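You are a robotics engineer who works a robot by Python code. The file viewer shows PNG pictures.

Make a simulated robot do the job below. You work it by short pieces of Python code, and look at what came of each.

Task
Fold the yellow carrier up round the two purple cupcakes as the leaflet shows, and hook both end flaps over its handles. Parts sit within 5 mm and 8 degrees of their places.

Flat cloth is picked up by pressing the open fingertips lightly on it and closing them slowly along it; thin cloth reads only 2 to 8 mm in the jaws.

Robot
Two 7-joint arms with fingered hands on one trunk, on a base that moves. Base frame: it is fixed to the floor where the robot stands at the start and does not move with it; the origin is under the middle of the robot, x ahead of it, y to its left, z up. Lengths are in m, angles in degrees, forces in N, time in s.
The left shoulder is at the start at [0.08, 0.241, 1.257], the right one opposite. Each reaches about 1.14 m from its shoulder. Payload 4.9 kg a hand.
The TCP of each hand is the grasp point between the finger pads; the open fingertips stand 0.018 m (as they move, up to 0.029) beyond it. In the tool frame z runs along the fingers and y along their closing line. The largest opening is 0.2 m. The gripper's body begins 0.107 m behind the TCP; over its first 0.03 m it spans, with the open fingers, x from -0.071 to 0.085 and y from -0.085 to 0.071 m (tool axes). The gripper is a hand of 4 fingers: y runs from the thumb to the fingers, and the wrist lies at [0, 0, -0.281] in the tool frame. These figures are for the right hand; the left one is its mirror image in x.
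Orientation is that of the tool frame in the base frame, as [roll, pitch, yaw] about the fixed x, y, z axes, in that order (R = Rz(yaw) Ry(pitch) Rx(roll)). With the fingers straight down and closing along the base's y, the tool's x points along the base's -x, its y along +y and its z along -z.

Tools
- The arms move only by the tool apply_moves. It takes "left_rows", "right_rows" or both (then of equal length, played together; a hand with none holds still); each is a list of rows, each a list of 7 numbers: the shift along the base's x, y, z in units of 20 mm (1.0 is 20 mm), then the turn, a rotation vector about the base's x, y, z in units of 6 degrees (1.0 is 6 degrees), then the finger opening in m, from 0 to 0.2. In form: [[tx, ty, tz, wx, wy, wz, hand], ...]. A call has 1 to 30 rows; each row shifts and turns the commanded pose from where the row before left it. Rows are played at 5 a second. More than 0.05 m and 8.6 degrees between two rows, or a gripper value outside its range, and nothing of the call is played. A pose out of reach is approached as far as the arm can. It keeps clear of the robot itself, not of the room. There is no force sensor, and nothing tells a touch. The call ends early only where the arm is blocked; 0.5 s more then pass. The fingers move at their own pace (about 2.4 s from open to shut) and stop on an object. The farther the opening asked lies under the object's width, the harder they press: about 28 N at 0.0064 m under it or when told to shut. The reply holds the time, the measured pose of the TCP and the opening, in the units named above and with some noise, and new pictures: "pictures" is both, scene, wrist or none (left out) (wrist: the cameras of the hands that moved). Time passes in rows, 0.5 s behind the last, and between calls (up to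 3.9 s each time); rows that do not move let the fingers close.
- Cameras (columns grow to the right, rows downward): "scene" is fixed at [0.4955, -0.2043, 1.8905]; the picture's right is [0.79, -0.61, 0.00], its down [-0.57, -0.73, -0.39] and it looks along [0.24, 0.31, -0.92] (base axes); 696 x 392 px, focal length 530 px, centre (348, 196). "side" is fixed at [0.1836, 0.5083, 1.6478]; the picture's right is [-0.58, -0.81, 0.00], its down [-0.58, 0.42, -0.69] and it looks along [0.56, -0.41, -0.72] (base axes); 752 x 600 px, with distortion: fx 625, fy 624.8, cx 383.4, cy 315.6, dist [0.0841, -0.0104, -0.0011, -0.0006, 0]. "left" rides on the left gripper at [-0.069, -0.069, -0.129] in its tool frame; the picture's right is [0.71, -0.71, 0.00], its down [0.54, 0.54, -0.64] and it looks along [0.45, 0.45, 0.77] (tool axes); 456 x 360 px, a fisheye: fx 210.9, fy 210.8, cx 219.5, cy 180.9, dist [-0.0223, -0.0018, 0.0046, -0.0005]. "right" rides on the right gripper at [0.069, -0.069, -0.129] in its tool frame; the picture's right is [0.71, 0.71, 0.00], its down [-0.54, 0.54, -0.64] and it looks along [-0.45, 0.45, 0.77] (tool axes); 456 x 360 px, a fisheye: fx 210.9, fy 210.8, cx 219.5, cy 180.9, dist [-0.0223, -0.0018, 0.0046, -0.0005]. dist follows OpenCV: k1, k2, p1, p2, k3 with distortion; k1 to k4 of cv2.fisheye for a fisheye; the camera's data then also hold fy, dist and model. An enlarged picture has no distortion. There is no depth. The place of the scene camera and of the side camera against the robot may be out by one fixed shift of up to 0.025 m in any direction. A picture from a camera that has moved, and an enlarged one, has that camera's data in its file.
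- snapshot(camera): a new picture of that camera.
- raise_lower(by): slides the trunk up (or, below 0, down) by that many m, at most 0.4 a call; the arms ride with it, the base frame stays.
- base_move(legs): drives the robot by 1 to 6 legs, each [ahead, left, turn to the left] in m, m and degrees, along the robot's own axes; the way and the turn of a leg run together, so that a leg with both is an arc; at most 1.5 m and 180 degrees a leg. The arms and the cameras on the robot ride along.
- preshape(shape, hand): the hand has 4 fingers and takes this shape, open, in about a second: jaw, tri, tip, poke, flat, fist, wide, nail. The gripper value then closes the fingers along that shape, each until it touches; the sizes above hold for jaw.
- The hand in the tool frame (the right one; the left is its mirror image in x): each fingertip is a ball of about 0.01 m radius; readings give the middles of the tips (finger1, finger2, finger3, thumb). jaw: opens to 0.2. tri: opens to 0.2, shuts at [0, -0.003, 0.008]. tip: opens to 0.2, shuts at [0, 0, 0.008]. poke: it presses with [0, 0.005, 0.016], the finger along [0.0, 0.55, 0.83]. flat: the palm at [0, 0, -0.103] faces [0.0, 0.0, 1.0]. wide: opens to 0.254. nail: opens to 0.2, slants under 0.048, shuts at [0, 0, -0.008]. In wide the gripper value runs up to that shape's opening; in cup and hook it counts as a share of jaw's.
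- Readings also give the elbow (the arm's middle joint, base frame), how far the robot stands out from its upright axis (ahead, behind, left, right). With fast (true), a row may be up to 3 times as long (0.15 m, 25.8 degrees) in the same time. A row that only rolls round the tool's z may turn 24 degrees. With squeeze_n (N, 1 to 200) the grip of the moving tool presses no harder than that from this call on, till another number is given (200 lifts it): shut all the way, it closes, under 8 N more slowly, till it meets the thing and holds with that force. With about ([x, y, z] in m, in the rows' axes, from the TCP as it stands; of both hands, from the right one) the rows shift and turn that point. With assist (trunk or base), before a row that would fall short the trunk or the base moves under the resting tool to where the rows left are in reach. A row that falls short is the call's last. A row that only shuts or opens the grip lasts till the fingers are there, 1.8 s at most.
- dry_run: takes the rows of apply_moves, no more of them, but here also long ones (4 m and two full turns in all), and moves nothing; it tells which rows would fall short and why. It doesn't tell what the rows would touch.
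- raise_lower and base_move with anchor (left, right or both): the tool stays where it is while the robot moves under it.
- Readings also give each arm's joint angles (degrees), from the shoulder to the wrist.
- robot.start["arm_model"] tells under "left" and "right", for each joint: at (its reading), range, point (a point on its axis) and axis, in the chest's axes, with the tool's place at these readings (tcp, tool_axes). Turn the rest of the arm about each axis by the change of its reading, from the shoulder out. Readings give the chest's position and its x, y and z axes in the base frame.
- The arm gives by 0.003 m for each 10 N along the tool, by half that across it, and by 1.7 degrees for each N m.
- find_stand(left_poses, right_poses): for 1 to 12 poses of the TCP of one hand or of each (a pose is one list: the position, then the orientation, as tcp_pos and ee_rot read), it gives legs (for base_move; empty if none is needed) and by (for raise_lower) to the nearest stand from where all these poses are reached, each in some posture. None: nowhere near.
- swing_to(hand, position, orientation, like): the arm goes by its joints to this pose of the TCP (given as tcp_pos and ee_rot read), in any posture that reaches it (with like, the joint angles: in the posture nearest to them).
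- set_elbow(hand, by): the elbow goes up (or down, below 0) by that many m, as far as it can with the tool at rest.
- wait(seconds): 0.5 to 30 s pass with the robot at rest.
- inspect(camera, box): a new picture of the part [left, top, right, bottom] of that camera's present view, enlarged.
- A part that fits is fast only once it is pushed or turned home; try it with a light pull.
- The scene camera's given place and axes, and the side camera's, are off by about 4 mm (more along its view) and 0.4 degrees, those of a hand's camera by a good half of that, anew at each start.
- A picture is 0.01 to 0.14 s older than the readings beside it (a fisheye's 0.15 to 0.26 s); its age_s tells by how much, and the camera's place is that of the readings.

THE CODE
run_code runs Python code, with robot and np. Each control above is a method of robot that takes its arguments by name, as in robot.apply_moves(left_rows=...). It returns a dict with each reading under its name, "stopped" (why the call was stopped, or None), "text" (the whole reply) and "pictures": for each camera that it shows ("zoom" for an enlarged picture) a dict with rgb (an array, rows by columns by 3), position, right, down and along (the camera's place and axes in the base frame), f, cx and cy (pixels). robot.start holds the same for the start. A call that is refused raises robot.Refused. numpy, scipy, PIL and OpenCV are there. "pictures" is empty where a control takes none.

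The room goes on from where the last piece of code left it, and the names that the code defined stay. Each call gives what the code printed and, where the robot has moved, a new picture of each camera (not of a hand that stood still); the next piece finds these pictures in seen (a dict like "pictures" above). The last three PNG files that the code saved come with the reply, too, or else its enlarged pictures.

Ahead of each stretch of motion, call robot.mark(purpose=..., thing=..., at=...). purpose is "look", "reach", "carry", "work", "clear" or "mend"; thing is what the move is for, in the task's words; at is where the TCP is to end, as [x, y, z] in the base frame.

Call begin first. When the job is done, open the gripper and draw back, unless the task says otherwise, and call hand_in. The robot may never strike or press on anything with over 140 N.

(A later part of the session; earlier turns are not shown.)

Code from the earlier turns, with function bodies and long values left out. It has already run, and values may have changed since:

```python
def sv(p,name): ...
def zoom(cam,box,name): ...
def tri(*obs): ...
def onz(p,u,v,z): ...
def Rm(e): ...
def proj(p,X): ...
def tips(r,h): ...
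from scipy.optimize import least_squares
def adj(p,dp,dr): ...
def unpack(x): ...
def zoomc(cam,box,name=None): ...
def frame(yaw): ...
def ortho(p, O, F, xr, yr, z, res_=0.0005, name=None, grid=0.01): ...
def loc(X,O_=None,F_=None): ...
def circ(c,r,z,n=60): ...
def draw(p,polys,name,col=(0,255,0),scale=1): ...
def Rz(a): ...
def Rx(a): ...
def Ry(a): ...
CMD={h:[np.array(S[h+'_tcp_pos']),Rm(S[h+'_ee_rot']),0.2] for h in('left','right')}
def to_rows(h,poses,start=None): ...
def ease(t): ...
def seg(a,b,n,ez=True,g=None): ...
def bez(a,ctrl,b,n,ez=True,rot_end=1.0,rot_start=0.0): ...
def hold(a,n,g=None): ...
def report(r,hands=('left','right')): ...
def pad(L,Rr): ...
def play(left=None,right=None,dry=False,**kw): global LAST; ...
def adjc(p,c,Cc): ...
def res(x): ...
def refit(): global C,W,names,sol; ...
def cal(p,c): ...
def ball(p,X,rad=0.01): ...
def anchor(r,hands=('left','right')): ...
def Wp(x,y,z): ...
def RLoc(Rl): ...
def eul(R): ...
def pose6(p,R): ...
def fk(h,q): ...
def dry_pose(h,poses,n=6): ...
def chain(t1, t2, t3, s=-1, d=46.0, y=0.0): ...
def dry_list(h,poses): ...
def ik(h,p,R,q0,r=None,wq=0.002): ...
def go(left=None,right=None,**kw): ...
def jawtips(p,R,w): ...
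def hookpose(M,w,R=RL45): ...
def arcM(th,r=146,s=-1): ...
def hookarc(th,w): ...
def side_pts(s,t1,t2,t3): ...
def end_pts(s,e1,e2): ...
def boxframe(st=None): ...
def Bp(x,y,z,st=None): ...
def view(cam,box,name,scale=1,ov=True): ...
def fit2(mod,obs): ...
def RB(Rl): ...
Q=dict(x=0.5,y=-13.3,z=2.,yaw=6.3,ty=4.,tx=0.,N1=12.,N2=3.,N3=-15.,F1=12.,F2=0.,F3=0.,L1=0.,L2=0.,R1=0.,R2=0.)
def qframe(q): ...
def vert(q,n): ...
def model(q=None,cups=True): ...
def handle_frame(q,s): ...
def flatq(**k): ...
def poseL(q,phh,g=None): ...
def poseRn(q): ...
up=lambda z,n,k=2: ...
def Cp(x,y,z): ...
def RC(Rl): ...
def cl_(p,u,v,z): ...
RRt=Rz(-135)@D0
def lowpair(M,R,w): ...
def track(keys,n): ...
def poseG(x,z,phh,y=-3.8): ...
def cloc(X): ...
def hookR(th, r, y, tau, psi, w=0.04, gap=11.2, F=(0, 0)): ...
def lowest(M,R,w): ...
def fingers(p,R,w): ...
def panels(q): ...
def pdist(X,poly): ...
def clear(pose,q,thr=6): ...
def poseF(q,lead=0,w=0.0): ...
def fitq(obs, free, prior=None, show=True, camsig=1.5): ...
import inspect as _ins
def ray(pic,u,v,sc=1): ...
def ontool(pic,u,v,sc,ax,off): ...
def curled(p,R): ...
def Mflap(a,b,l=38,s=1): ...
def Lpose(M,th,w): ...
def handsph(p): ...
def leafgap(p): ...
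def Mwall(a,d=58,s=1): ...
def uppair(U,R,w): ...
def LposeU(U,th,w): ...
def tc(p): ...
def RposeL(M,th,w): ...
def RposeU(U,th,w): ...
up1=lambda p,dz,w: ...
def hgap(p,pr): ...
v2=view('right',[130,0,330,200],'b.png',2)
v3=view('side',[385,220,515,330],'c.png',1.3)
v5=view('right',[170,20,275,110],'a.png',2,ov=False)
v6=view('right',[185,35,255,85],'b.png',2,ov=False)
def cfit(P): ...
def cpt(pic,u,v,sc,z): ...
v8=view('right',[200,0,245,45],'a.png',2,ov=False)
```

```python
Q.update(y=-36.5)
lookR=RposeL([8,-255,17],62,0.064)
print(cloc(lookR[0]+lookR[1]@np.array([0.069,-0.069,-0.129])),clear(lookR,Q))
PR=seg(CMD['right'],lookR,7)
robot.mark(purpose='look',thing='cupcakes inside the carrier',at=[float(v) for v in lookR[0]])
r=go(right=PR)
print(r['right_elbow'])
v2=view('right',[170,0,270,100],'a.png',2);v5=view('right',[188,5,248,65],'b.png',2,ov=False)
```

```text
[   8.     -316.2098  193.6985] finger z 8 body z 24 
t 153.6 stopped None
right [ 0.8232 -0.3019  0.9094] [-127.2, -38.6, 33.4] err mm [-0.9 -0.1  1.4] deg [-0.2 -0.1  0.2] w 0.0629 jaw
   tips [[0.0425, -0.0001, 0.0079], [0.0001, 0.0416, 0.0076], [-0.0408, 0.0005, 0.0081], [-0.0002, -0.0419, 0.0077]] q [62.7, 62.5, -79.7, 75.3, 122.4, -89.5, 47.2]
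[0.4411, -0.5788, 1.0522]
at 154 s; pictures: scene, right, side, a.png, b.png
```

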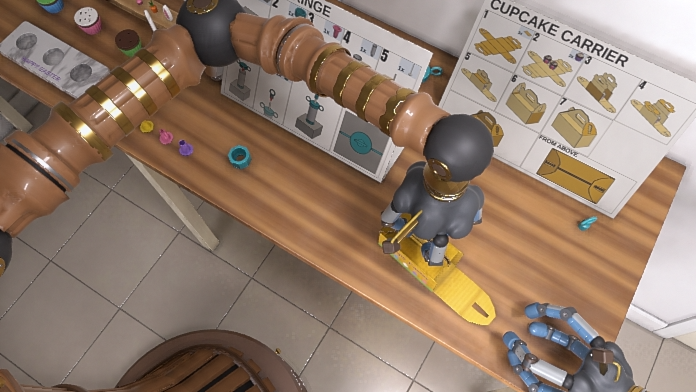

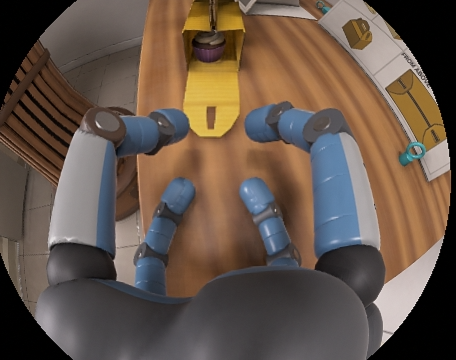

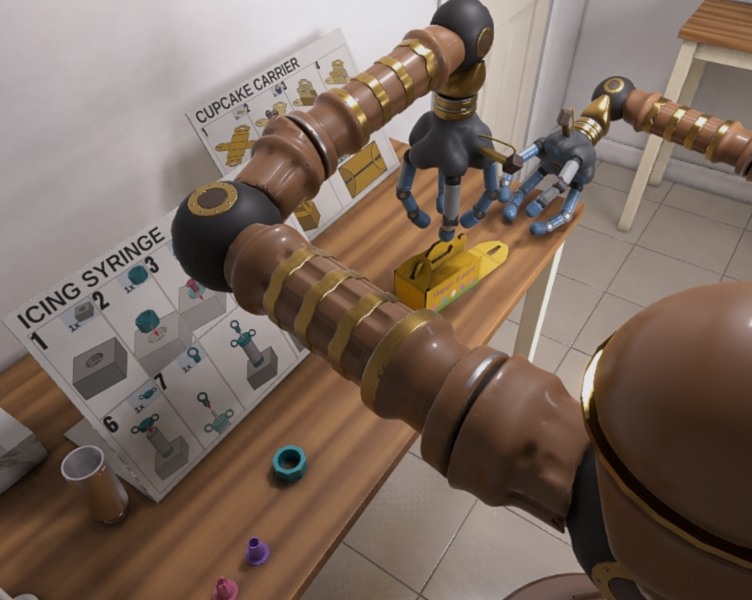

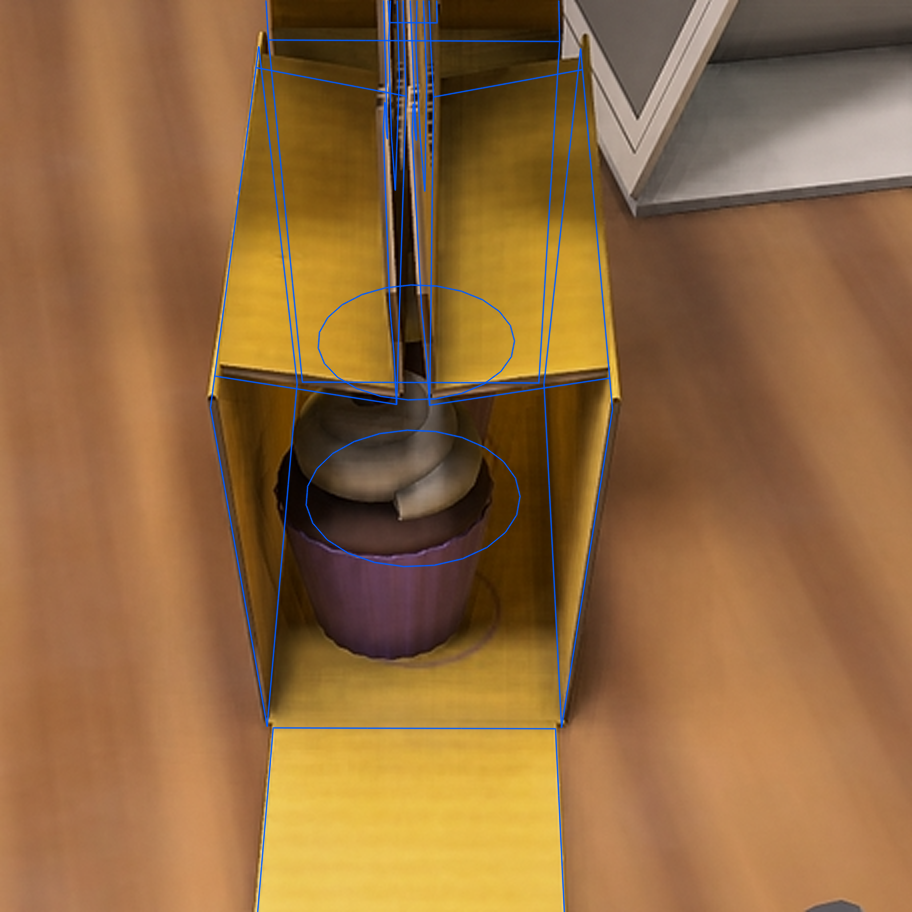

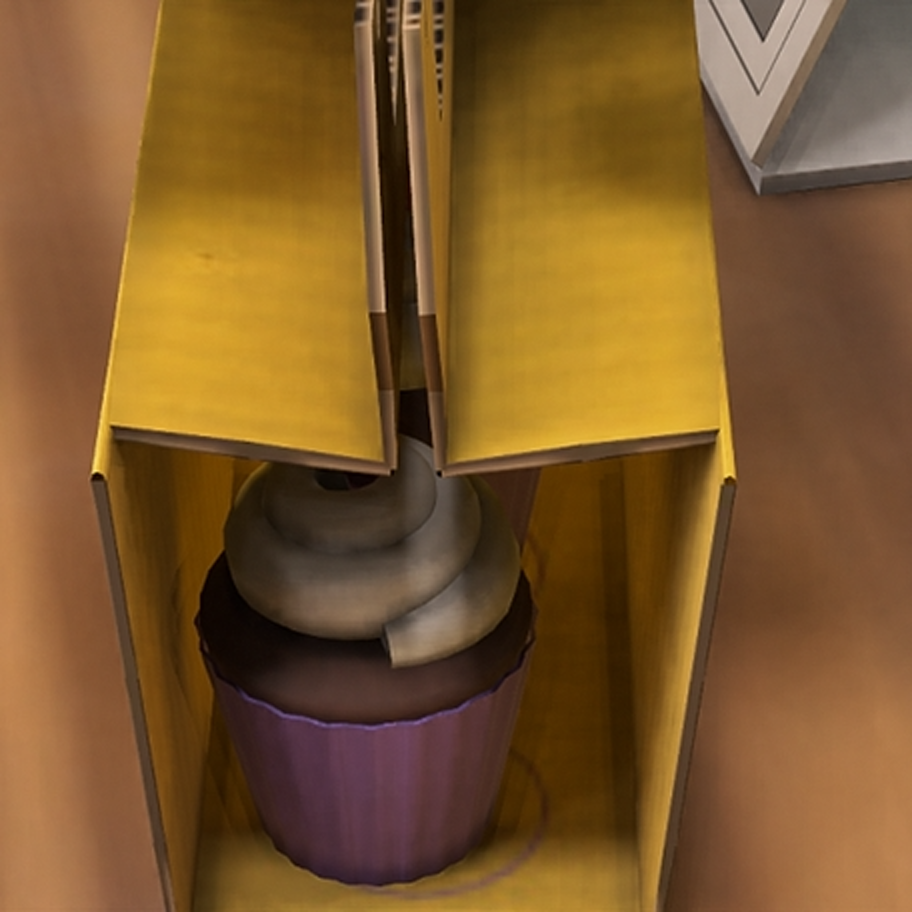

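```python
v6=view('right',[212,28,236,52],'c.png',2,ov=False)
def sil(pic,u,v,sc,yc):
    o,d=ray(pic,u,v,sc);o=cloc(o);d=qframe(Q)[1].T@d;t=(yc-o[1])/d[1];P=o+t*d
    rad=19.3+6.5*P[2]/28;return P.round(1),round(P[0]-rad,1)
print('right',[sil(v5,u,v,2,-30) for u,v in[(528,655),(510,740),(492,822)]])
print('left',[sil(v5,u,v,2,31.5) for u,v in[(541,470),(531,512),(522,548)]])
print('rings',cpt(v5,548,808,2,0).round(1),cpt(v5,545,572,2,0).round(1))
print('corners',cpt(v2,267,723,2,0).round(1),cpt(v2,563,724,2,0).round(1))
```

```text
right [(array([ 17.7, -30. ,  23.8]), np.float64(-7.1)), (array([ 15.3, -30. ,  11.4]), np.float64(-6.7)), (array([ 12.6, -30. ,  -1.7]), np.float64(-6.3))]
left [(array([20.9, 31.5, 16.2]), np.float64(-2.1)), (array([19.4, 31.5, 10.1]), np.float64(-2.2)), (array([18. , 31.5,  4.6]), np.float64(-2.3))]
rings [ 21.8 -29.1   0. ] [22.3 33.1  0. ]
corners [-35.7 -70.2   0. ] [ 36.5 -70.2   0. ]
at 154 s; pictures: c.png
```

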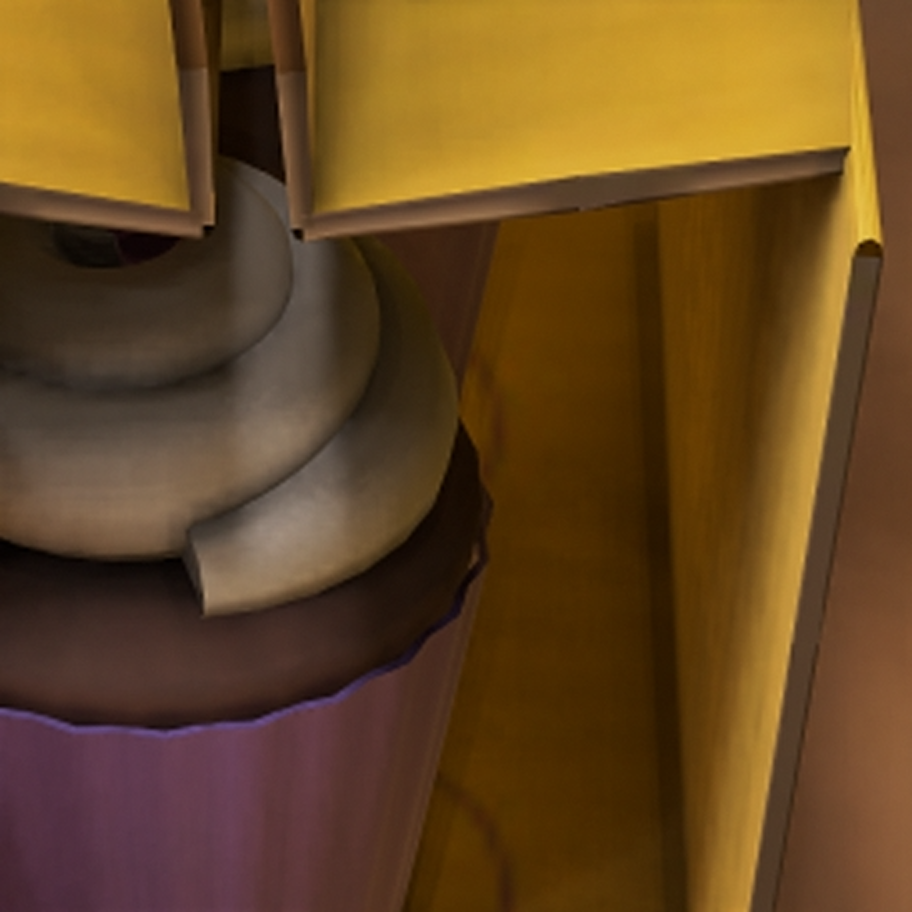

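```python
def simpush(path,C0,mu,kap=0.36,Rc=32.1):
    Cc=np.array(C0,float);pts=np.concatenate([np.linspace(path[i],path[i+1],200) for i in range(len(path)-1)])
    for i in range(1,len(pts)):
        B=pts[i];d=Cc-B;pen=Rc-np.linalg.norm(d)
        if pen>0:
            n=d/np.linalg.norm(d);t=np.array([n[1],-n[0]]);vt=(pts[i]-pts[i-1])@t
            Cc+=pen*n+np.clip(kap*vt,-mu*pen,mu*pen)*t
    return Cc
C0=(-7.4,-30.2)
for path in ([(-24,-59),(-20,-58.3),(-11,-59.5)],[(-24,-58.5),(-21,-58),(-10,-60)],[(-24,-58),(-12,-58.5)],[(-24,-58),(-19,-57.5),(-9,-59.3)]):
    print(path)
    for dy in(-1,0,1):
        print('  ',dy,[(simpush(np.array(path,float)+[0,dy],C0,mu)-[0,-31]).round(1).tolist() for mu in(0.4,0.7,1.0,1.4)])
def pokepose(B,th=50,psi=12,w=0.12):
    R=RC(Rz(psi)@Rx(th)@RRt);t=jawtips(np.zeros(3),R,w);tc_=t@qframe(Q)[1];o=np.argsort(t[:,2])[:2];j=o[np.argmax(tc_[o,0])]
    return [Cp(*B)-t[j],R,w]
for B in([-22,-110,15],[-23,-80,13],[-24,-58,13],[-10,-60,13]):
    p=pokepose(B);print(B,[cloc(x).round(0) for x in jawtips(*p)],clear(p,Q,8),'hands %.0f'%hgap(CMD['left'],p),cloc(p[0]+p[1]@np.array([0.069,-0.069,-0.129])).round(0))
```

```text
[(-24, -59), (-20, -58.3), (-11, -59.5)]
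   -1 [[-6.1, 2.2], [-5.6, 2.1], [-5.1, 2.0], [-4.3, 1.9]]
   0 [[-5.2, 3.1], [-4.5, 2.9], [-3.8, 2.8], [-3.1, 2.6]]
   1 [[-4.1, 3.9], [-3.3, 3.7], [-2.6, 3.5], [-1.9, 3.3]]
[(-24, -58.5), (-21, -58), (-10, -60)]
   -1 [[-6.3, 2.0], [-5.9, 1.9], [-5.4, 1.8], [-4.6, 1.6]]
   0 [[-5.3, 2.8], [-4.7, 2.7], [-4.1, 2.5], [-3.2, 2.4]]
   1 [[-4.3, 3.6], [-3.6, 3.5], [-2.9, 3.3], [-2.0, 3.1]]
[(-24, -58), (-12, -58.5)]
   -1 [[-5.5, 2.9], [-4.6, 2.7], [-3.7, 2.5], [-3.4, 2.4]]
   0 [[-4.5, 3.7], [-3.1, 3.4], [-2.4, 3.1], [-2.2, 3.1]]
   1 [[-3.7, 4.5], [-2.2, 4.1], [-1.5, 3.8], [-1.5, 3.8]]
[(-24, -58), (-19, -57.5), (-9, -59.3)]
   -1 [[-5.5, 2.7], [-4.8, 2.6], [-4.4, 2.5], [-3.8, 2.4]]
   0 [[-4.5, 3.5], [-3.6, 3.3], [-3.1, 3.3], [-2.3, 3.1]]
   1 [[-3.7, 4.4], [-2.7, 4.2], [-2.1, 4.1], [-1.3, 3.9]]
[-22, -110, 15] [array([-35., -48.,  91.]), array([ -22., -110.,   15.]), array([-119., -131.,   15.]), array([-132.,  -68.,   91.])] finger z 6 body z 64 f1.0-Rend 5 hands 38 [ -68. -130.  216.]
[-23, -80, 13] [array([-36., -18.,  89.]), array([-23., -80.,  13.]), array([-120., -101.,   13.]), array([-133.,  -38.,   89.])] finger z 4 body z 62 f1.0-Nwall 6, f1.0-Rend 3 hands 19 [ -69. -100.  214.]
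[-24, -58, 13] [array([-37.,   4.,  89.]), array([-24., -58.,  13.]), array([-121.,  -79.,   13.]), array([-134.,  -16.,   89.])] finger z 4 body z 62 f1.0-Nwall 1, f1.1-Rend 7 hands 4 [-70. -78. 214.]
[-10, -60, 13] [array([-23.,   2.,  89.]), array([-10., -60.,  13.]), array([-107.,  -81.,   13.]), array([-120.,  -18.,   89.])] finger z 4 body z 62 f0.8-Nhand -0, f0.8-Fhand 3, f1.1-Rend 7 hands -0 [-56. -80. 214.]
at 154 s; pictures: none, as the robot has not moved
```

```python
pk=lambda B:pokepose(B,64,10,0.11)
for B in([-22,-110,15],[-23,-80,13],[-24,-58,12],[-11,-60,12]):
    p=pk(B);print(B,[cloc(x).round(0) for x in jawtips(*p)],clear(p,Q,8),'hands %.0f'%hgap(CMD['left'],p),cloc(p[0]+p[1]@np.array([0.069,-0.069,-0.129])).round(0))
entry=pk([-21,-78,14])
PR=bez(CMD['right'],[pk([0,-190,26])[0],pk([-21,-120,18])[0]],entry,14,rot_end=0.7)
for i,p in enumerate(PR): p[2]=min(0.11,0.064+0.012*(i+1))
for p in PR: print(cloc(p[0]).round(0),p[2],clear(p,Q,6))
print(play(right=PR+[pk([-24,-58,12]),pk([-11,-60,12])],dry=True)['text'][:200])
```

```text
[-22, -110, 15] [array([-29., -70.,  98.]), array([ -22., -110.,   15.]), array([-113., -126.,   15.]), array([-120.,  -86.,   98.])] finger z 6 body z 32 f1.0-Rend 5 hands 53 [ -57. -177.  204.]
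[-23, -80, 13] [array([-30., -40.,  96.]), array([-23., -80.,  13.]), array([-114.,  -96.,   13.]), array([-121.,  -56.,   96.])] finger z 4 body z 30 f1.0-Nwall 6, f1.0-Rend 3 hands 36 [ -58. -147.  202.]
[-24, -58, 12] [array([-31., -18.,  95.]), array([-24., -58.,  12.]), array([-115.,  -74.,   12.]), array([-122.,  -34.,   95.])] finger z 3 body z 29 f1.0-Nwall 1, f1.2-Rend 5 hands 25 [ -59. -125.  201.]
[-11, -60, 12] [array([-18., -20.,  95.]), array([-11., -60.,  12.]), array([-102.,  -76.,   12.]), array([-109.,  -36.,   95.])] finger z 3 body z 29 f0.5-Nhand -2, f0.5-Fhand 2, f1.2-Rend 4 hands 29 [ -46. -127.  201.]
[   1. -240.   50.] 0.076 finger z 7 body z 27 
[  -8. -229.   53.] 0.088 finger z 7 body z 30 
[ -17. -216.   56.] 0.1 finger z 6 body z 32 
[ -26. -202.   59.] 0.11 finger z 6 body z 35 
[ -36. -186.   61.] 0.11 finger z 8 body z 36 
[ -44. -169.   63.] 0.11 finger z 9 body z 37 
[ -51. -153.   63.] 0.11 finger z 10 body z 37 
[ -57. -137.   63.] 0.11 finger z 10 body z 36 
[ -61. -122.   63.] 0.11 finger z 9 body z 35 
[ -65. -108.   62.] 0.11 finger z 8 body z 34 
[-67. -96.  61.] 0.11 finger z 7 body z 33 
[-68. -87.  60.] 0.11 finger z 6 body z 33 f1.0-Rend 5
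[-68. -79.  59.] 0.11 finger z 6 body z 32 f1.0-Rend 5
[-69. -73.  59.] 0.11 finger z 5 body z 31 f1.0-Rend 4
right_rows 16 max step 0.0203 m 1.3 deg
every row is in reach
right fingertips at the last pose, as now bent (base frame): [[0.753, -0.09, 0.942], [0.761, -0.115, 0.889], [0.705, -0.133, 0.889], [0.697, -0.109, 0.942]]
every row is in reach
right fingertips at the last pose, as now bent (base frame): [[0.753, -0.09, 0.942], [0.761, -0.115, 0.889], [0.705, -0.133, 0.889], [0.697, -0.109, 0.942]]
at 154 s; pictures: scene, side
```

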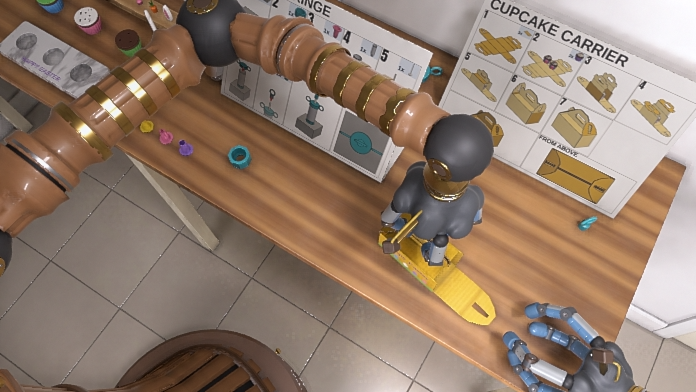

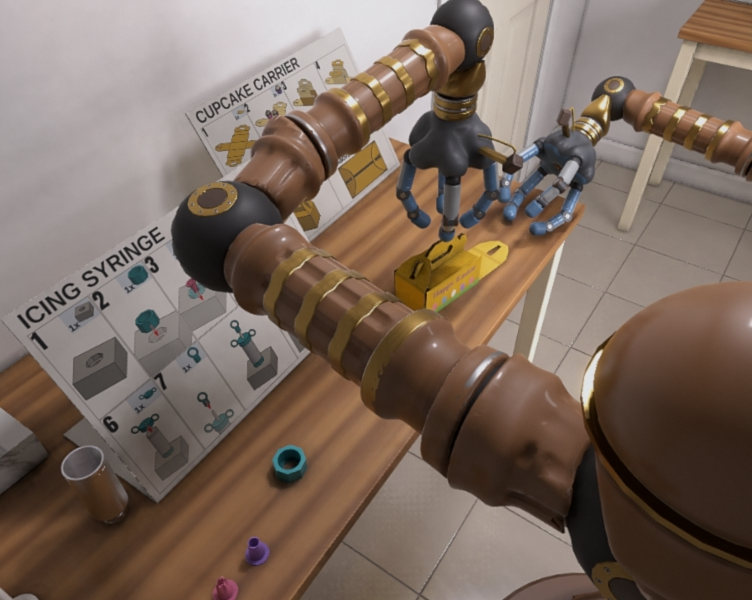

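```python
def pokepose(B,th=60,psi=8,w=0.12,roll=30):
    R=RC(Rz(psi)@Rx(th)@Rz(roll)@RRt);t=jawtips(np.zeros(3),R,w);j=np.argmin(t[:,2])
    return [Cp(*B)-t[j],R,w]
for roll in(-30,-38):
  for B in([-23,-80,13],[-24,-58,12],[-11,-60,12]):
    p=pokepose(B,60,6,0.13,roll) ;print(roll,B,[cloc(x).round(0) for x in jawtips(*p)],clear(p,Q,8),'hands %.0f'%hgap(CMD['left'],p),cloc(p[0]+p[1]@np.array([0.069,-0.069,-0.129])).round(0))
for roll in(30,38):
  for B in([-23,-80,13],[-24,-58,12],[-11,-60,12]):
    p=pokepose(B,60,6,0.13,roll) ;print(roll,B,[cloc(x).round(0) for x in jawtips(*p)],clear(p,Q,8),'hands %.0f'%hgap(CMD['left'],p),cloc(p[0]+p[1]@np.array([0.069,-0.069,-0.129])).round(0))
```

```text
-30 [-23, -80, 13] [array([ 25., -29.,  93.]), array([-23., -80.,  13.]), array([-117.,  -63.,   59.]), array([-69., -12., 138.])] finger z 4 body z 62 f1.0-Nwall 6, f1.0-Rend 3 hands 12 [  10. -117.  217.]
-30 [-24, -58, 12] [array([24., -7., 92.]), array([-24., -58.,  12.]), array([-118.,  -41.,   58.]), array([-70.,  10., 137.])] finger z 3 body z 61 f1.0-Nwall 1, f1.2-Rend 5 hands 8 [  9. -95. 216.]
-30 [-11, -60, 12] [array([37., -9., 92.]), array([-11., -60.,  12.]), array([-105.,  -43.,   58.]), array([-57.,   8., 137.])] finger z 3 body z 61 f1.2-Rend 5 hands -3 [ 22. -97. 216.]
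-38 [-23, -80, 13] [array([ 38., -32.,  85.]), array([-23., -80.,  13.]), array([-110.,  -56.,   70.]), array([-49.,  -8., 142.])] finger z 4 body z 63 f1.0-Nwall 6, f1.0-Rend 3 hands -8 [  32. -117.  213.]
-38 [-24, -58, 12] [array([ 37., -10.,  84.]), array([-24., -58.,  12.]), array([-111.,  -34.,   69.]), array([-50.,  14., 141.])] finger z 3 body z 62 f1.0-Nwall 1, f1.2-Rend 5 hands -12 [ 31. -95. 212.]
-38 [-11, -60, 12] [array([ 50., -12.,  84.]), array([-11., -60.,  12.]), array([-98., -36.,  69.]), array([-37.,  12., 141.])] finger z 3 body z 62 f1.2-Rend 5 hands -22 [ 44. -97. 212.]
30 [-23, -80, 13] [array([  8.,  -4., 138.]), array([ 66., -44.,  59.]), array([-23., -80.,  13.]), array([-81., -40.,  93.])] finger z 4 body z 62 f2.0-Nwall 6, f2.0-Rend 3 hands -15 [ -48. -123.  217.]
30 [-24, -58, 12] [array([  7.,  18., 137.]), array([ 65., -22.,  58.]), array([-24., -58.,  12.]), array([-82., -18.,  92.])] finger z 3 body z 61 f2.0-Nwall 1, f2.2-Rend 5 hands -13 [ -49. -101.  216.]
30 [-11, -60, 12] [array([ 20.,  16., 137.]), array([ 78., -24.,  58.]), array([-11., -60.,  12.]), array([-69., -20.,  92.])] finger z 3 body z 61 f2.2-Rend 5 hands -23 [ -36. -103.  216.]
38 [-23, -80, 13] [array([-13.,  -4., 142.]), array([ 57., -39.,  70.]), array([-23., -80.,  13.]), array([-92., -45.,  85.])] finger z 4 body z 63 f1.0-Fwall 7, f1.0-Froof 7, f2.0-Nwall 6, f2.0-Rend 3 hands -8 [ -69. -128.  213.]
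38 [-24, -58, 12] [array([-14.,  18., 141.]), array([ 56., -17.,  69.]), array([-24., -58.,  12.]), array([-93., -23.,  84.])] finger z 3 body z 62 f1.0-Fwall 6, f1.0-Froof 6, f2.0-Nwall 1, f2.2-Rend 5 hands -4 [ -70. -106.  212.]
38 [-11, -60, 12] [array([ -1.,  16., 141.]), array([ 69., -19.,  69.]), array([-11., -60.,  12.]), array([-80., -25.,  84.])] finger z 3 body z 62 f2.2-Rend 5 hands -5 [ -57. -108.  212.]
at 154 s; pictures: none, as the robot has not moved
```

```python
for (th,psi,w,roll) in((66,6,0.11,-32),(68,5,0.11,-32),(64,5,0.115,-31)):
  for B in([-23,-80,13],[-24,-58,12],[-11,-60,12]):
    p=pokepose(B,th,psi,w,roll) ;print(th,B,[cloc(x).round(0) for x in jawtips(*p)],clear(p,Q,8),'hands %.0f'%hgap(CMD['left'],p),cloc(p[0]+p[1]@np.array([0.069,-0.069,-0.129])).round(0))
  F=fingers(*p)[1];print([cloc(F[i]).round(0) for i in(0,5,10,14)])
```

```text
66 [-23, -80, 13] [array([ 22., -43.,  84.]), array([-23., -80.,  13.]), array([-103.,  -68.,   58.]), array([-57., -32., 129.])] finger z 4 body z 42 f1.0-Nwall 6, f1.0-Rend 3 hands 17 [  21. -141.  202.]
66 [-24, -58, 12] [array([ 21., -21.,  83.]), array([-24., -58.,  12.]), array([-104.,  -46.,   57.]), array([-58., -10., 128.])] finger z 3 body z 41 f0.0-Fhand 7, f1.0-Nwall 1, f1.3-Rend 3 hands 9 [  20. -119.  201.]
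66 [-11, -60, 12] [array([ 34., -23.,  83.]), array([-11., -60.,  12.]), array([-91., -48.,  57.]), array([-45., -12., 128.])] finger z 3 body z 41 f0.0-Fwall 8, f0.0-Froof 7, f1.2-Rend 3 hands 1 [  33. -121.  201.]
[array([-11., -60.,  12.]), array([ -7., -80.,  14.]), array([  -3., -115.,   24.]), array([  -5., -149.,   66.])]
68 [-23, -80, 13] [array([ 23., -47.,  85.]), array([-23., -80.,  13.]), array([-102.,  -69.,   58.]), array([-56., -35., 130.])] finger z 4 body z 38 f1.0-Nwall 6, f1.0-Rend 3 hands 18 [  20. -149.  200.]
68 [-24, -58, 12] [array([ 22., -25.,  84.]), array([-24., -58.,  12.]), array([-103.,  -47.,   57.]), array([-57., -13., 129.])] finger z 3 body z 37 f0.0-Fhand 8, f1.0-Nwall 1, f1.3-Rend 3 hands 10 [  19. -127.  199.]
68 [-11, -60, 12] [array([ 35., -27.,  84.]), array([-11., -60.,  12.]), array([-90., -49.,  57.]), array([-44., -15., 129.])] finger z 3 body z 37 f1.2-Rend 3 hands 2 [  32. -129.  199.]
[array([-11., -60.,  12.]), array([ -8., -80.,  13.]), array([  -3., -115.,   22.]), array([  -6., -151.,   63.])]
64 [-23, -80, 13] [array([ 23., -40.,  87.]), array([-23., -80.,  13.]), array([-106.,  -66.,   57.]), array([-61., -26., 131.])] finger z 4 body z 48 f1.0-Nwall 6, f1.0-Rend 3 hands 16 [  16. -135.  207.]
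64 [-24, -58, 12] [array([ 22., -18.,  86.]), array([-24., -58.,  12.]), array([-107.,  -44.,   56.]), array([-62.,  -4., 130.])] finger z 3 body z 47 f0.0-Fhand 8, f1.0-Nwall 1, f1.3-Rend 4 hands 8 [  15. -113.  206.]
64 [-11, -60, 12] [array([ 35., -20.,  86.]), array([-11., -60.,  12.]), array([-94., -46.,  56.]), array([-49.,  -6., 130.])] finger z 3 body z 47 f1.2-Rend 4 hands -0 [  28. -115.  206.]
[array([-11., -60.,  12.]), array([ -8., -80.,  15.]), array([  -4., -114.,   28.]), array([  -7., -146.,   71.])]
at 154 s; pictures: none, as the robot has not moved
```

```python
pk=lambda B:pokepose(B,64,5,0.115,-31)
entry=pk([-21,-72,14])
PR=bez(CMD['right'],[pk([0,-190,24])[0],pk([-19,-120,17])[0]],entry,14,rot_end=0.7)
for i,p in enumerate(PR): p[2]=min(0.115,0.064+0.009*(i+1))
al=CMD['left'];upL=[al[0]+np.array([0,0,0.02]),al[1],al[2]];PL=hold(al,3)+seg(al,upL,6)
ok=True
for p in PR:
    c=clear(p,Q,3);print(cloc(p[0]).round(0),round(p[2],3),c,'hands %.0f'%hgap(upL,p))
    if int(c.split()[2])<3: ok=False
if ok:
    robot.mark(purpose='mend',thing='right cupcake (slid off its ring)',at=[float(v) for v in entry[0]])
    r=go(left=PL,right=PR)
    print(r['right_elbow'],[cloc(t).round(1) for t in tips(r,'right')])
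    v2=view('right',[120,60,300,240],'a.png',2);v1=view('left',[110,60,250,180],'b.png',2)
```

```text
[   5. -238.   52.] 0.073 finger z 9 body z 29  hands 192
[   0. -225.   57.] 0.082 finger z 10 body z 34  hands 174
[  -4. -210.   63.] 0.091 finger z 11 body z 40  hands 154
[ -10. -193.   68.] 0.1 finger z 11 body z 44  hands 132
[ -15. -175.   72.] 0.109 finger z 10 body z 48  hands 110
[ -20. -157.   76.] 0.115 finger z 8 body z 50  hands 90
[ -25. -139.   78.] 0.115 finger z 9 body z 52  hands 73
[ -29. -121.   79.] 0.115 finger z 9 body z 52  hands 59
[ -32. -105.   79.] 0.115 finger z 8 body z 52  hands 47
[-35. -90.  79.] 0.115 finger z 7 body z 51  hands 38
[-37. -78.  78.] 0.115 finger z 7 body z 50  hands 32
[-38. -67.  77.] 0.115 finger z 6 body z 50  hands 27
[-39. -58.  77.] 0.115 finger z 5 body z 49  hands 24
[-39. -52.  76.] 0.115 finger z 5 body z 49  hands 22
t 156.9 stopped None
left [ 0.7792 -0.0612  1.0469] [-179.9, 0.3, 53.5] err mm [-0.2 -1.7 -2.2] deg [-0.2  0.3  0. ] w 0.0437 jaw
   tips [[-0.0313, 0.0002, 0.0073], [-0.0002, 0.0314, 0.0082], [0.0317, 0.0007, 0.0084], [-0.0002, -0.0321, 0.008]] q [17.1, 89.0, -79.5, 96.5, 90.2, -100.3, 42.8]
right [ 0.7505 -0.1123  0.9379] [-116.6, -12.7, 19.2] err mm [0.1 1.7 0.5] deg [ 0.1 -0.1  0.1] w 0.1145 jaw
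   tips [[0.0669, -0.0005, 0.0081], [0.0003, 0.067, 0.0081], [-0.0679, -0.0001, 0.0079], [-0.0001, -0.067, 0.008]] q [61.5, 62.2, -88.6, 98.8, 123.0, -72.1, 91.1]
[0.4455, -0.5685, 1.0472] [array([ 24.4, -30.1,  88.4]), array([-20.4, -69.8,  14.9]), array([-104.4,  -56.2,   58.5]), array([-58.3, -16.3, 131.8])]
at 157 s; pictures: scene, right, left, side, a.png, b.png
```

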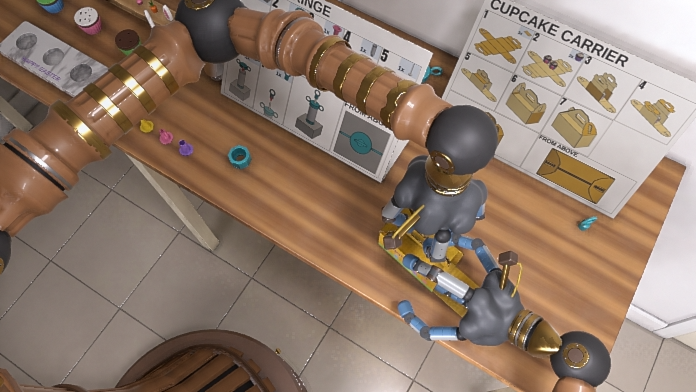

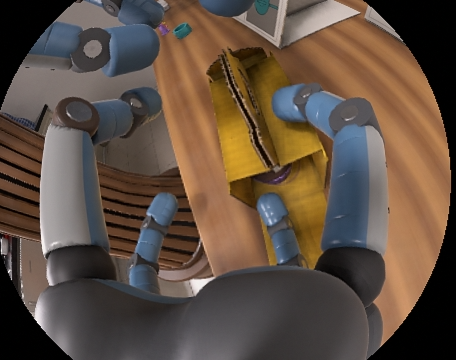

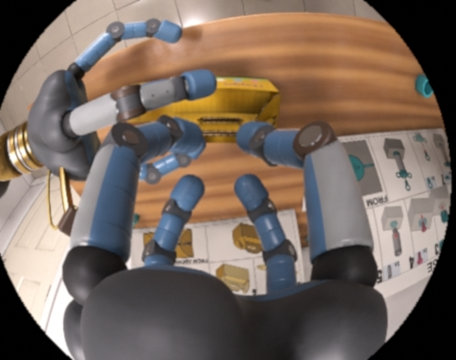

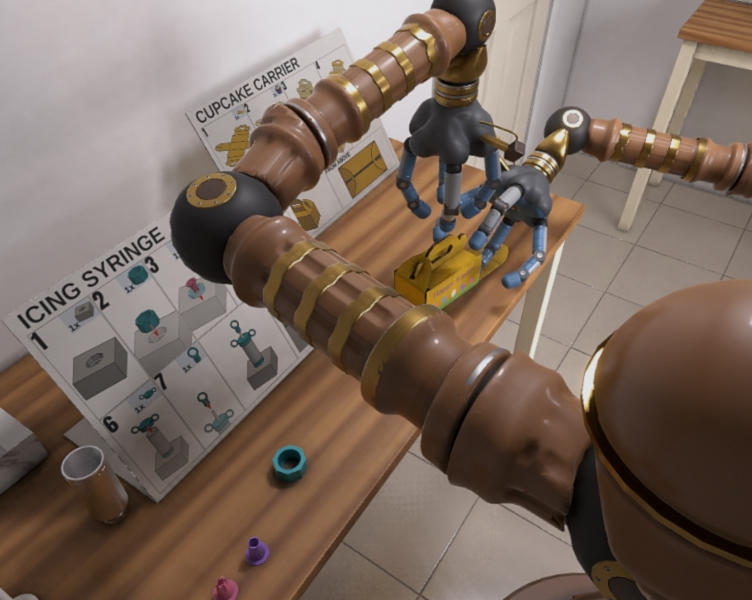

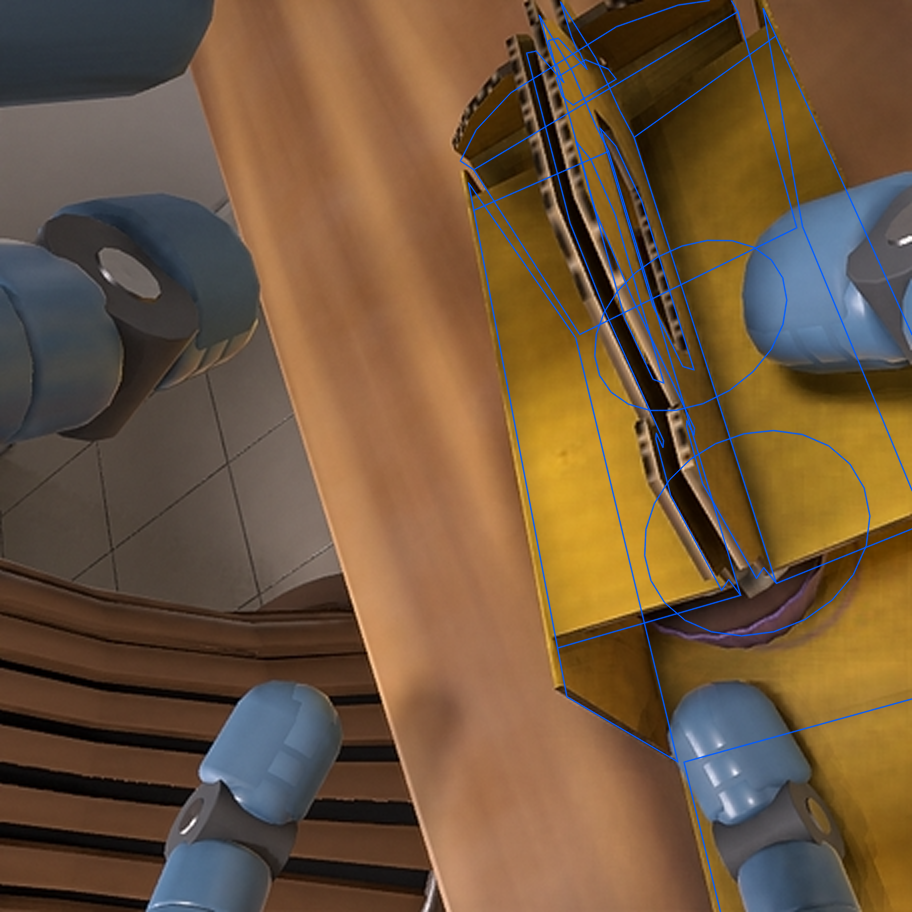

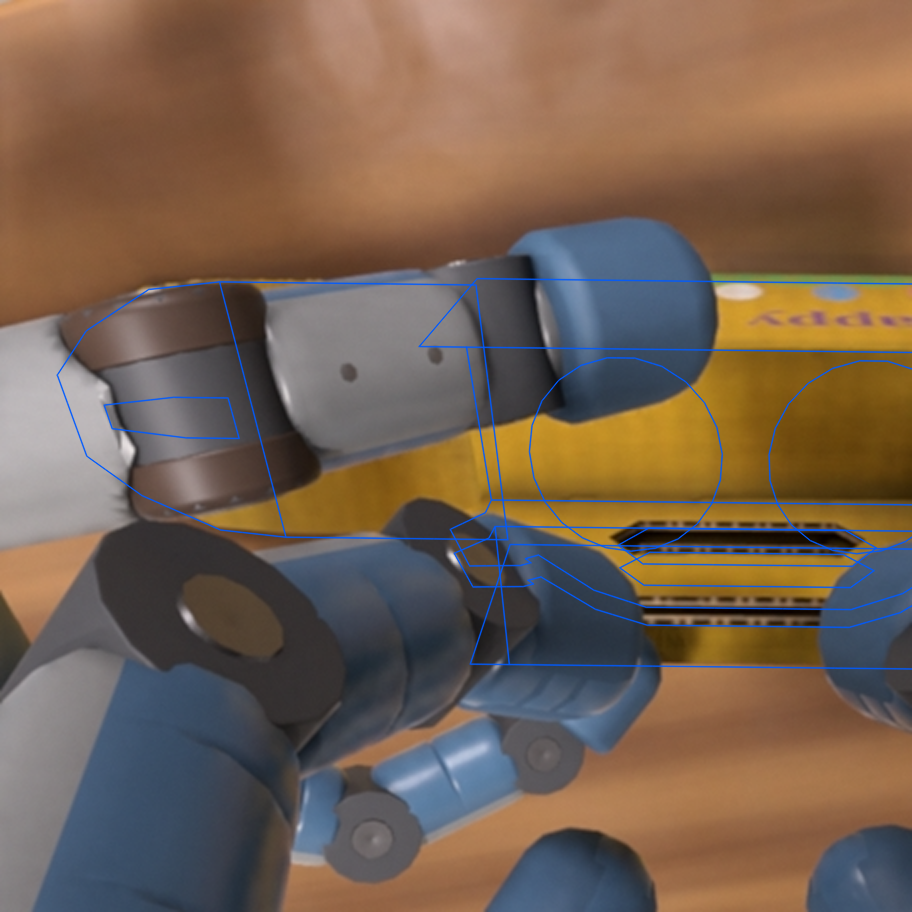

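```python
v5=view('right',[235,150,315,230],'a.png',2,ov=False)
```

```text
at 157 s; pictures: a.png
```

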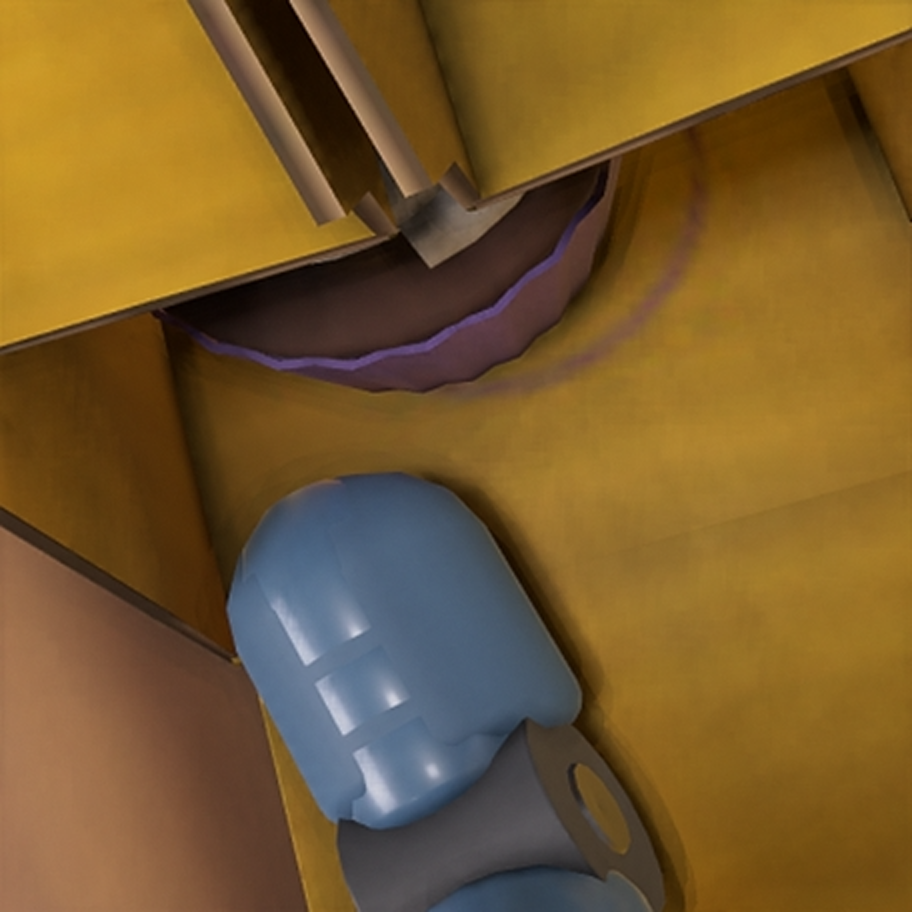

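```python
def cfit2(P,R_):
    P=np.array(P);s=least_squares(lambda x:np.linalg.norm(P[:,:2]-x,axis=1)-R_,[0,-31]);return s.x.round(1),np.abs(s.fun).max().round(2)
tR=tips(r,'right')[1];print('ball',cloc(tR).round(1),'px',(2*proj(v5,tR)[0]).round(0),'r px',round(2*v5['f']*0.01/np.linalg.norm(tR-v5['position'])))
print('wall corner',cpt(v5,233,662,2,-0.8).round(1),'hinge',cpt(v5,750,511,2,0).round(1),'far wall',cpt(v5,905,200,2,0).round(1),'near wall',cpt(v5,185,440,2,0).round(1))
print('ring',cfit2([cpt(v5,u,v,2,0) for u,v in[(470,393),(530,385),(590,356),(645,312),(682,258),(698,200),(693,140)]],20.9))
print('base',cfit2([cpt(v5,u,v,2,0) for u,v in[(372,390),(420,391),(470,381),(518,358),(557,322),(588,275)]],19.3))
print('rim',cfit2([cpt(v5,u,v,2,28) for u,v in[(165,321),(212,351),(278,366),(352,368),(428,351),(495,316),(557,261),(600,198)]],25.8))
print('tip outline',[cpt(v5,u,v,2,15).round(1)[:2].tolist() for u,v in[(229,607),(243,548),(285,494),(345,476),(402,473),(450,490),(486,523),(580,690)]])
```

```text
ball [-20.4 -69.8  14.9] px [359. 594.] r px 105
wall corner [-37.5 -68.6  -0.8] hinge [ 13.4 -68.3   0. ] far wall [ 35.2 -43.9   0. ] near wall [-36.7 -44.5   0. ]
ring (array([ -0.9, -29.2]), np.float64(0.19))
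base (array([ -7.9, -28.5]), np.float64(0.18))
rim (array([ -7.9, -28.4]), np.float64(0.16))
tip outline [[-32.5, -67.6], [-29.8, -62.5], [-24.7, -58.6], [-18.8, -58.6], [-13.6, -60.0], [-9.9, -62.9], [-7.7, -66.8], [-4.1, -83.4]]
at 157 s; pictures: none, as the robot has not moved
```

```python
s0=pk([-24.6,-60.2,12]);s1=pk([-16.8,-60.6,12])
PR=bez(CMD['right'],[pk([-24.6,-66,12])[0]],s0,4)+seg(s0,s1,5)
robot.mark(purpose='mend',thing='right cupcake, back onto its ring',at=[float(v) for v in s1[0]])
r=go(right=PR)
v5=view('right',[230,155,310,235],'a.png',2,ov=False)
tR=tips(r,'right')[1];print('ball',cloc(tR).round(1),'px',(2*proj(v5,tR)[0]).round(0))
```

```text
t 159.2 stopped None
right [ 0.7528 -0.0992  0.9375] [-117.0, -12.5, 19.3] err mm [-0.2  2.9  2.1] deg [-0.3 -0.   0.1] w 0.1142 jaw
   tips [[0.0669, -0.0005, 0.0081], [-0.0009, 0.0669, 0.008], [-0.0679, -0.0001, 0.0079], [-0.0001, -0.067, 0.008]] q [60.4, 62.0, -88.6, 99.0, 122.1, -71.1, 92.2]
ball [-17.6 -57.9  14.5] px [400. 526.]
at 159 s; pictures: scene, right, side, a.png
```

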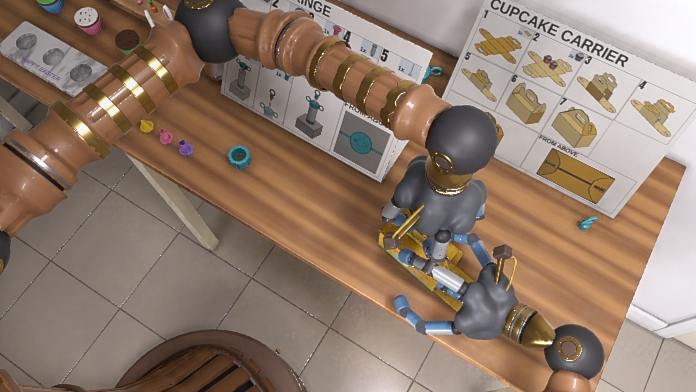

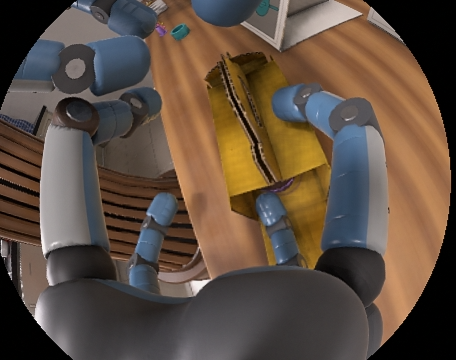

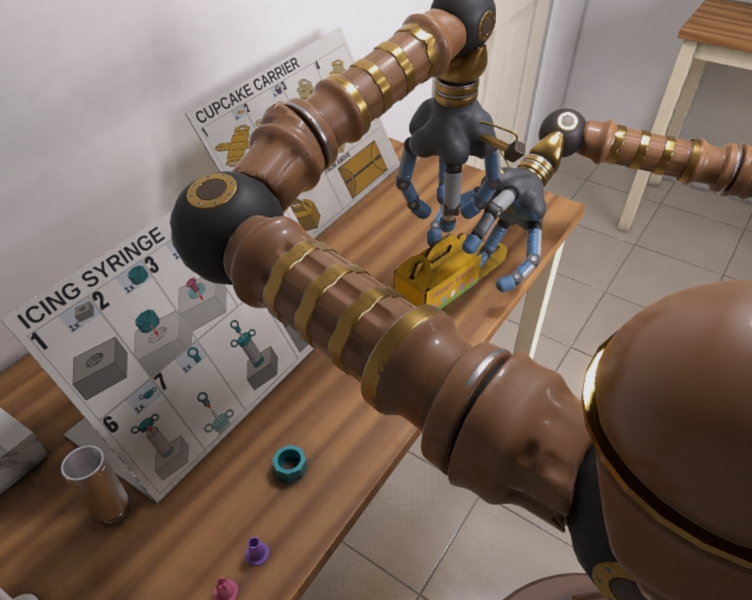

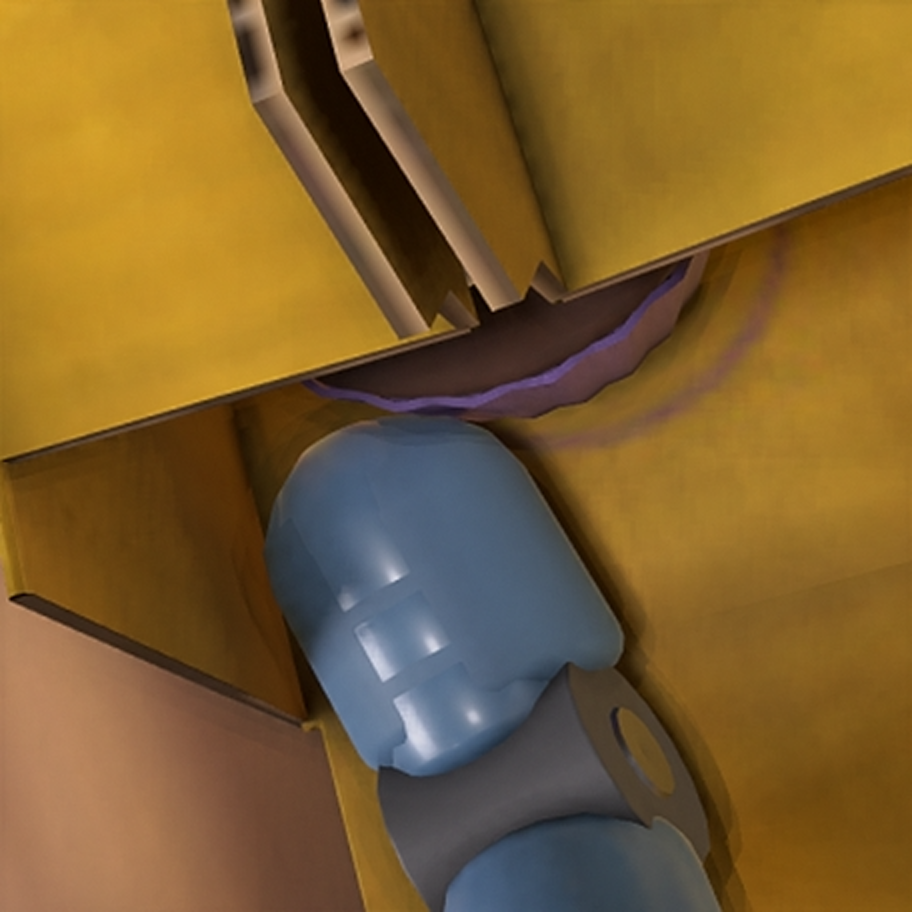

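```python
print('wall corner',cpt(v5,303,724,2,-0.8).round(1),'hinge',cpt(v5,800,594,2,0).round(1),'near wall',cpt(v5,238,430,2,0).round(1))
print('ring',cfit2([cpt(v5,u,v,2,0) for u,v in[(545,443),(610,438),(670,410),(725,365),(762,315),(780,255)]],20.9))
print('base',cfit2([cpt(v5,u,v,2,0) for u,v in[(490,417),(535,417),(587,401),(632,374),(668,337),(692,295)]],19.3))
print('rim',cfit2([cpt(v5,u,v,2,28) for u,v in[(322,396),(395,409),(468,405),(545,384),(615,340),(672,282)]],25.8))
print('tip outline',[cpt(v5,u,v,2,14.5).round(1)[:2].tolist() for u,v in[(266,555),(275,500),(305,450),(360,422),(440,416),(490,432),(525,465),(622,630)]])
```

```text
wall corner [-34.7 -69.7  -0.8] hinge [ 12.3 -70.    0. ] near wall [-33.9 -39.3   0. ]
ring (array([  1.5, -30.3]), np.float64(0.21))
base (array([ -2.7, -28. ]), np.float64(0.23))
rim (array([ -3.3, -27.8]), np.float64(0.2))
tip outline [[-30.3, -57.0], [-28.2, -52.2], [-24.3, -48.4], [-18.6, -47.4], [-11.4, -49.1], [-7.5, -51.9], [-5.4, -55.8], [-1.6, -72.1]]
at 159 s; pictures: none, as the robot has not moved
```

```python
v3=view('side',[385,220,515,330],'c.png',1.3)
C1=(-4.4,2.35)
for path in ([(-23.3,-25.6),(-15.5,-27.2)],[(-23.3,-25.6),(-14,-27.3)],[(-23.3,-25.4),(-16,-26.4)]):
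    print(path)
    for dy in(-0.7,0,0.7):
        print('  ',dy,[(simpush(np.array(path,float)+[0,dy],C1,mu,0.33,33.4)).round(1).tolist() for mu in(0.6,0.8,1.0,1.4)])
```

```text
[(-23.3, -25.6), (-15.5, -27.2)]
   -0.7 [[-3.2, 3.1], [-2.9, 3.0], [-2.7, 2.9], [-2.4, 2.8]]
   0 [[-2.4, 3.5], [-2.0, 3.4], [-1.6, 3.2], [-1.4, 3.1]]
   0.7 [[-1.7, 3.9], [-1.2, 3.7], [-0.9, 3.6], [-0.8, 3.5]]
[(-23.3, -25.6), (-14, -27.3)]
   -0.7 [[-2.8, 3.5], [-2.4, 3.3], [-2.0, 3.2], [-1.7, 3.0]]
   0 [[-1.9, 3.8], [-1.4, 3.6], [-1.0, 3.5], [-0.8, 3.4]]
   0.7 [[-1.2, 4.3], [-0.6, 4.0], [-0.3, 3.9], [-0.1, 3.8]]
[(-23.3, -25.4), (-16, -26.4)]
   -0.7 [[-2.6, 3.5], [-2.2, 3.3], [-2.0, 3.2], [-2.0, 3.2]]
   0 [[-1.8, 3.8], [-1.3, 3.6], [-1.2, 3.6], [-1.2, 3.6]]
   0.7 [[-1.2, 4.3], [-0.8, 4.0], [-0.8, 4.0], [-0.8, 4.0]]
at 159 s; pictures: c.png
```

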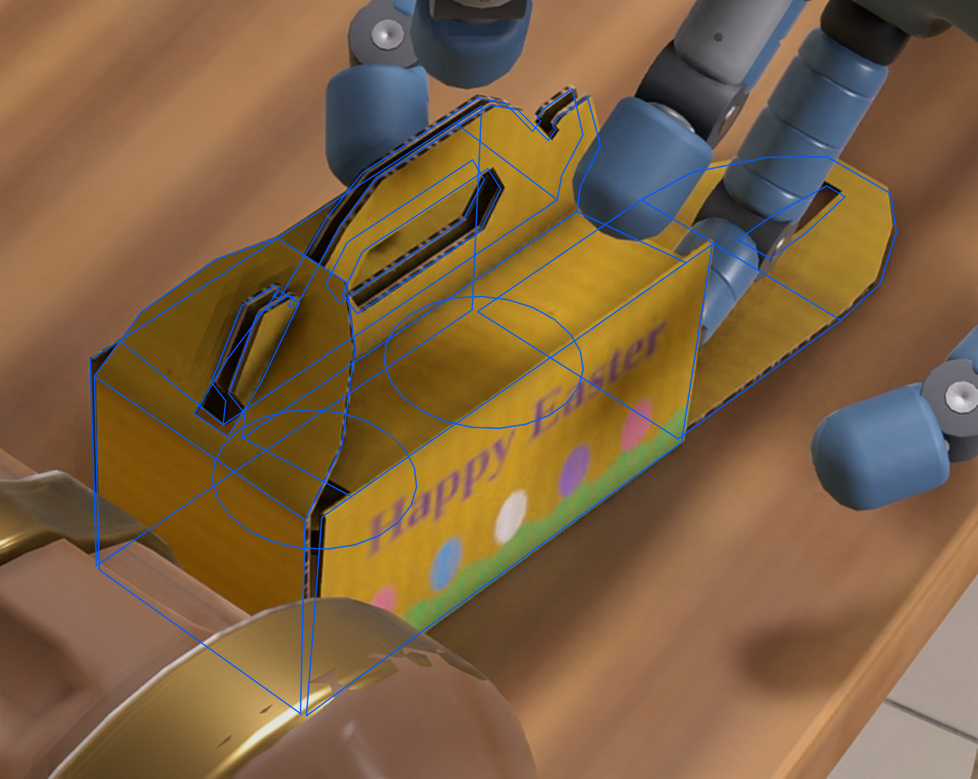

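```python
s2=pk([-22.3,-58.9,11.7]);s3=pk([-11.8,-60.9,11.7])
PR=bez(CMD['right'],[pk([-21,-61.5,11.7])[0]],s2,3)+seg(s2,s3,6)
r=go(right=PR)
v5=view('right',[230,155,310,235],'a.png',2,ov=False)
tR=tips(r,'right')[1];print('ball',cloc(tR).round(1),'px',(2*proj(v5,tR)[0]).round(0))
```

```text
t 161.5 stopped None
right [ 0.7561 -0.1008  0.9374] [-117.0, -12.4, 19.2] err mm [-1.9  0.9  2.3] deg [-0.3  0.  -0. ] w 0.114 jaw
   tips [[0.0669, -0.0005, 0.0081], [-0.0014, 0.0662, 0.009], [-0.0679, -0.0001, 0.0079], [-0.0001, -0.067, 0.008]] q [59.8, 61.9, -88.1, 98.1, 122.1, -71.5, 92.1]
ball [-15.4 -58.9  14.4] px [385. 532.]
at 162 s; pictures: scene, right, side, a.png
```

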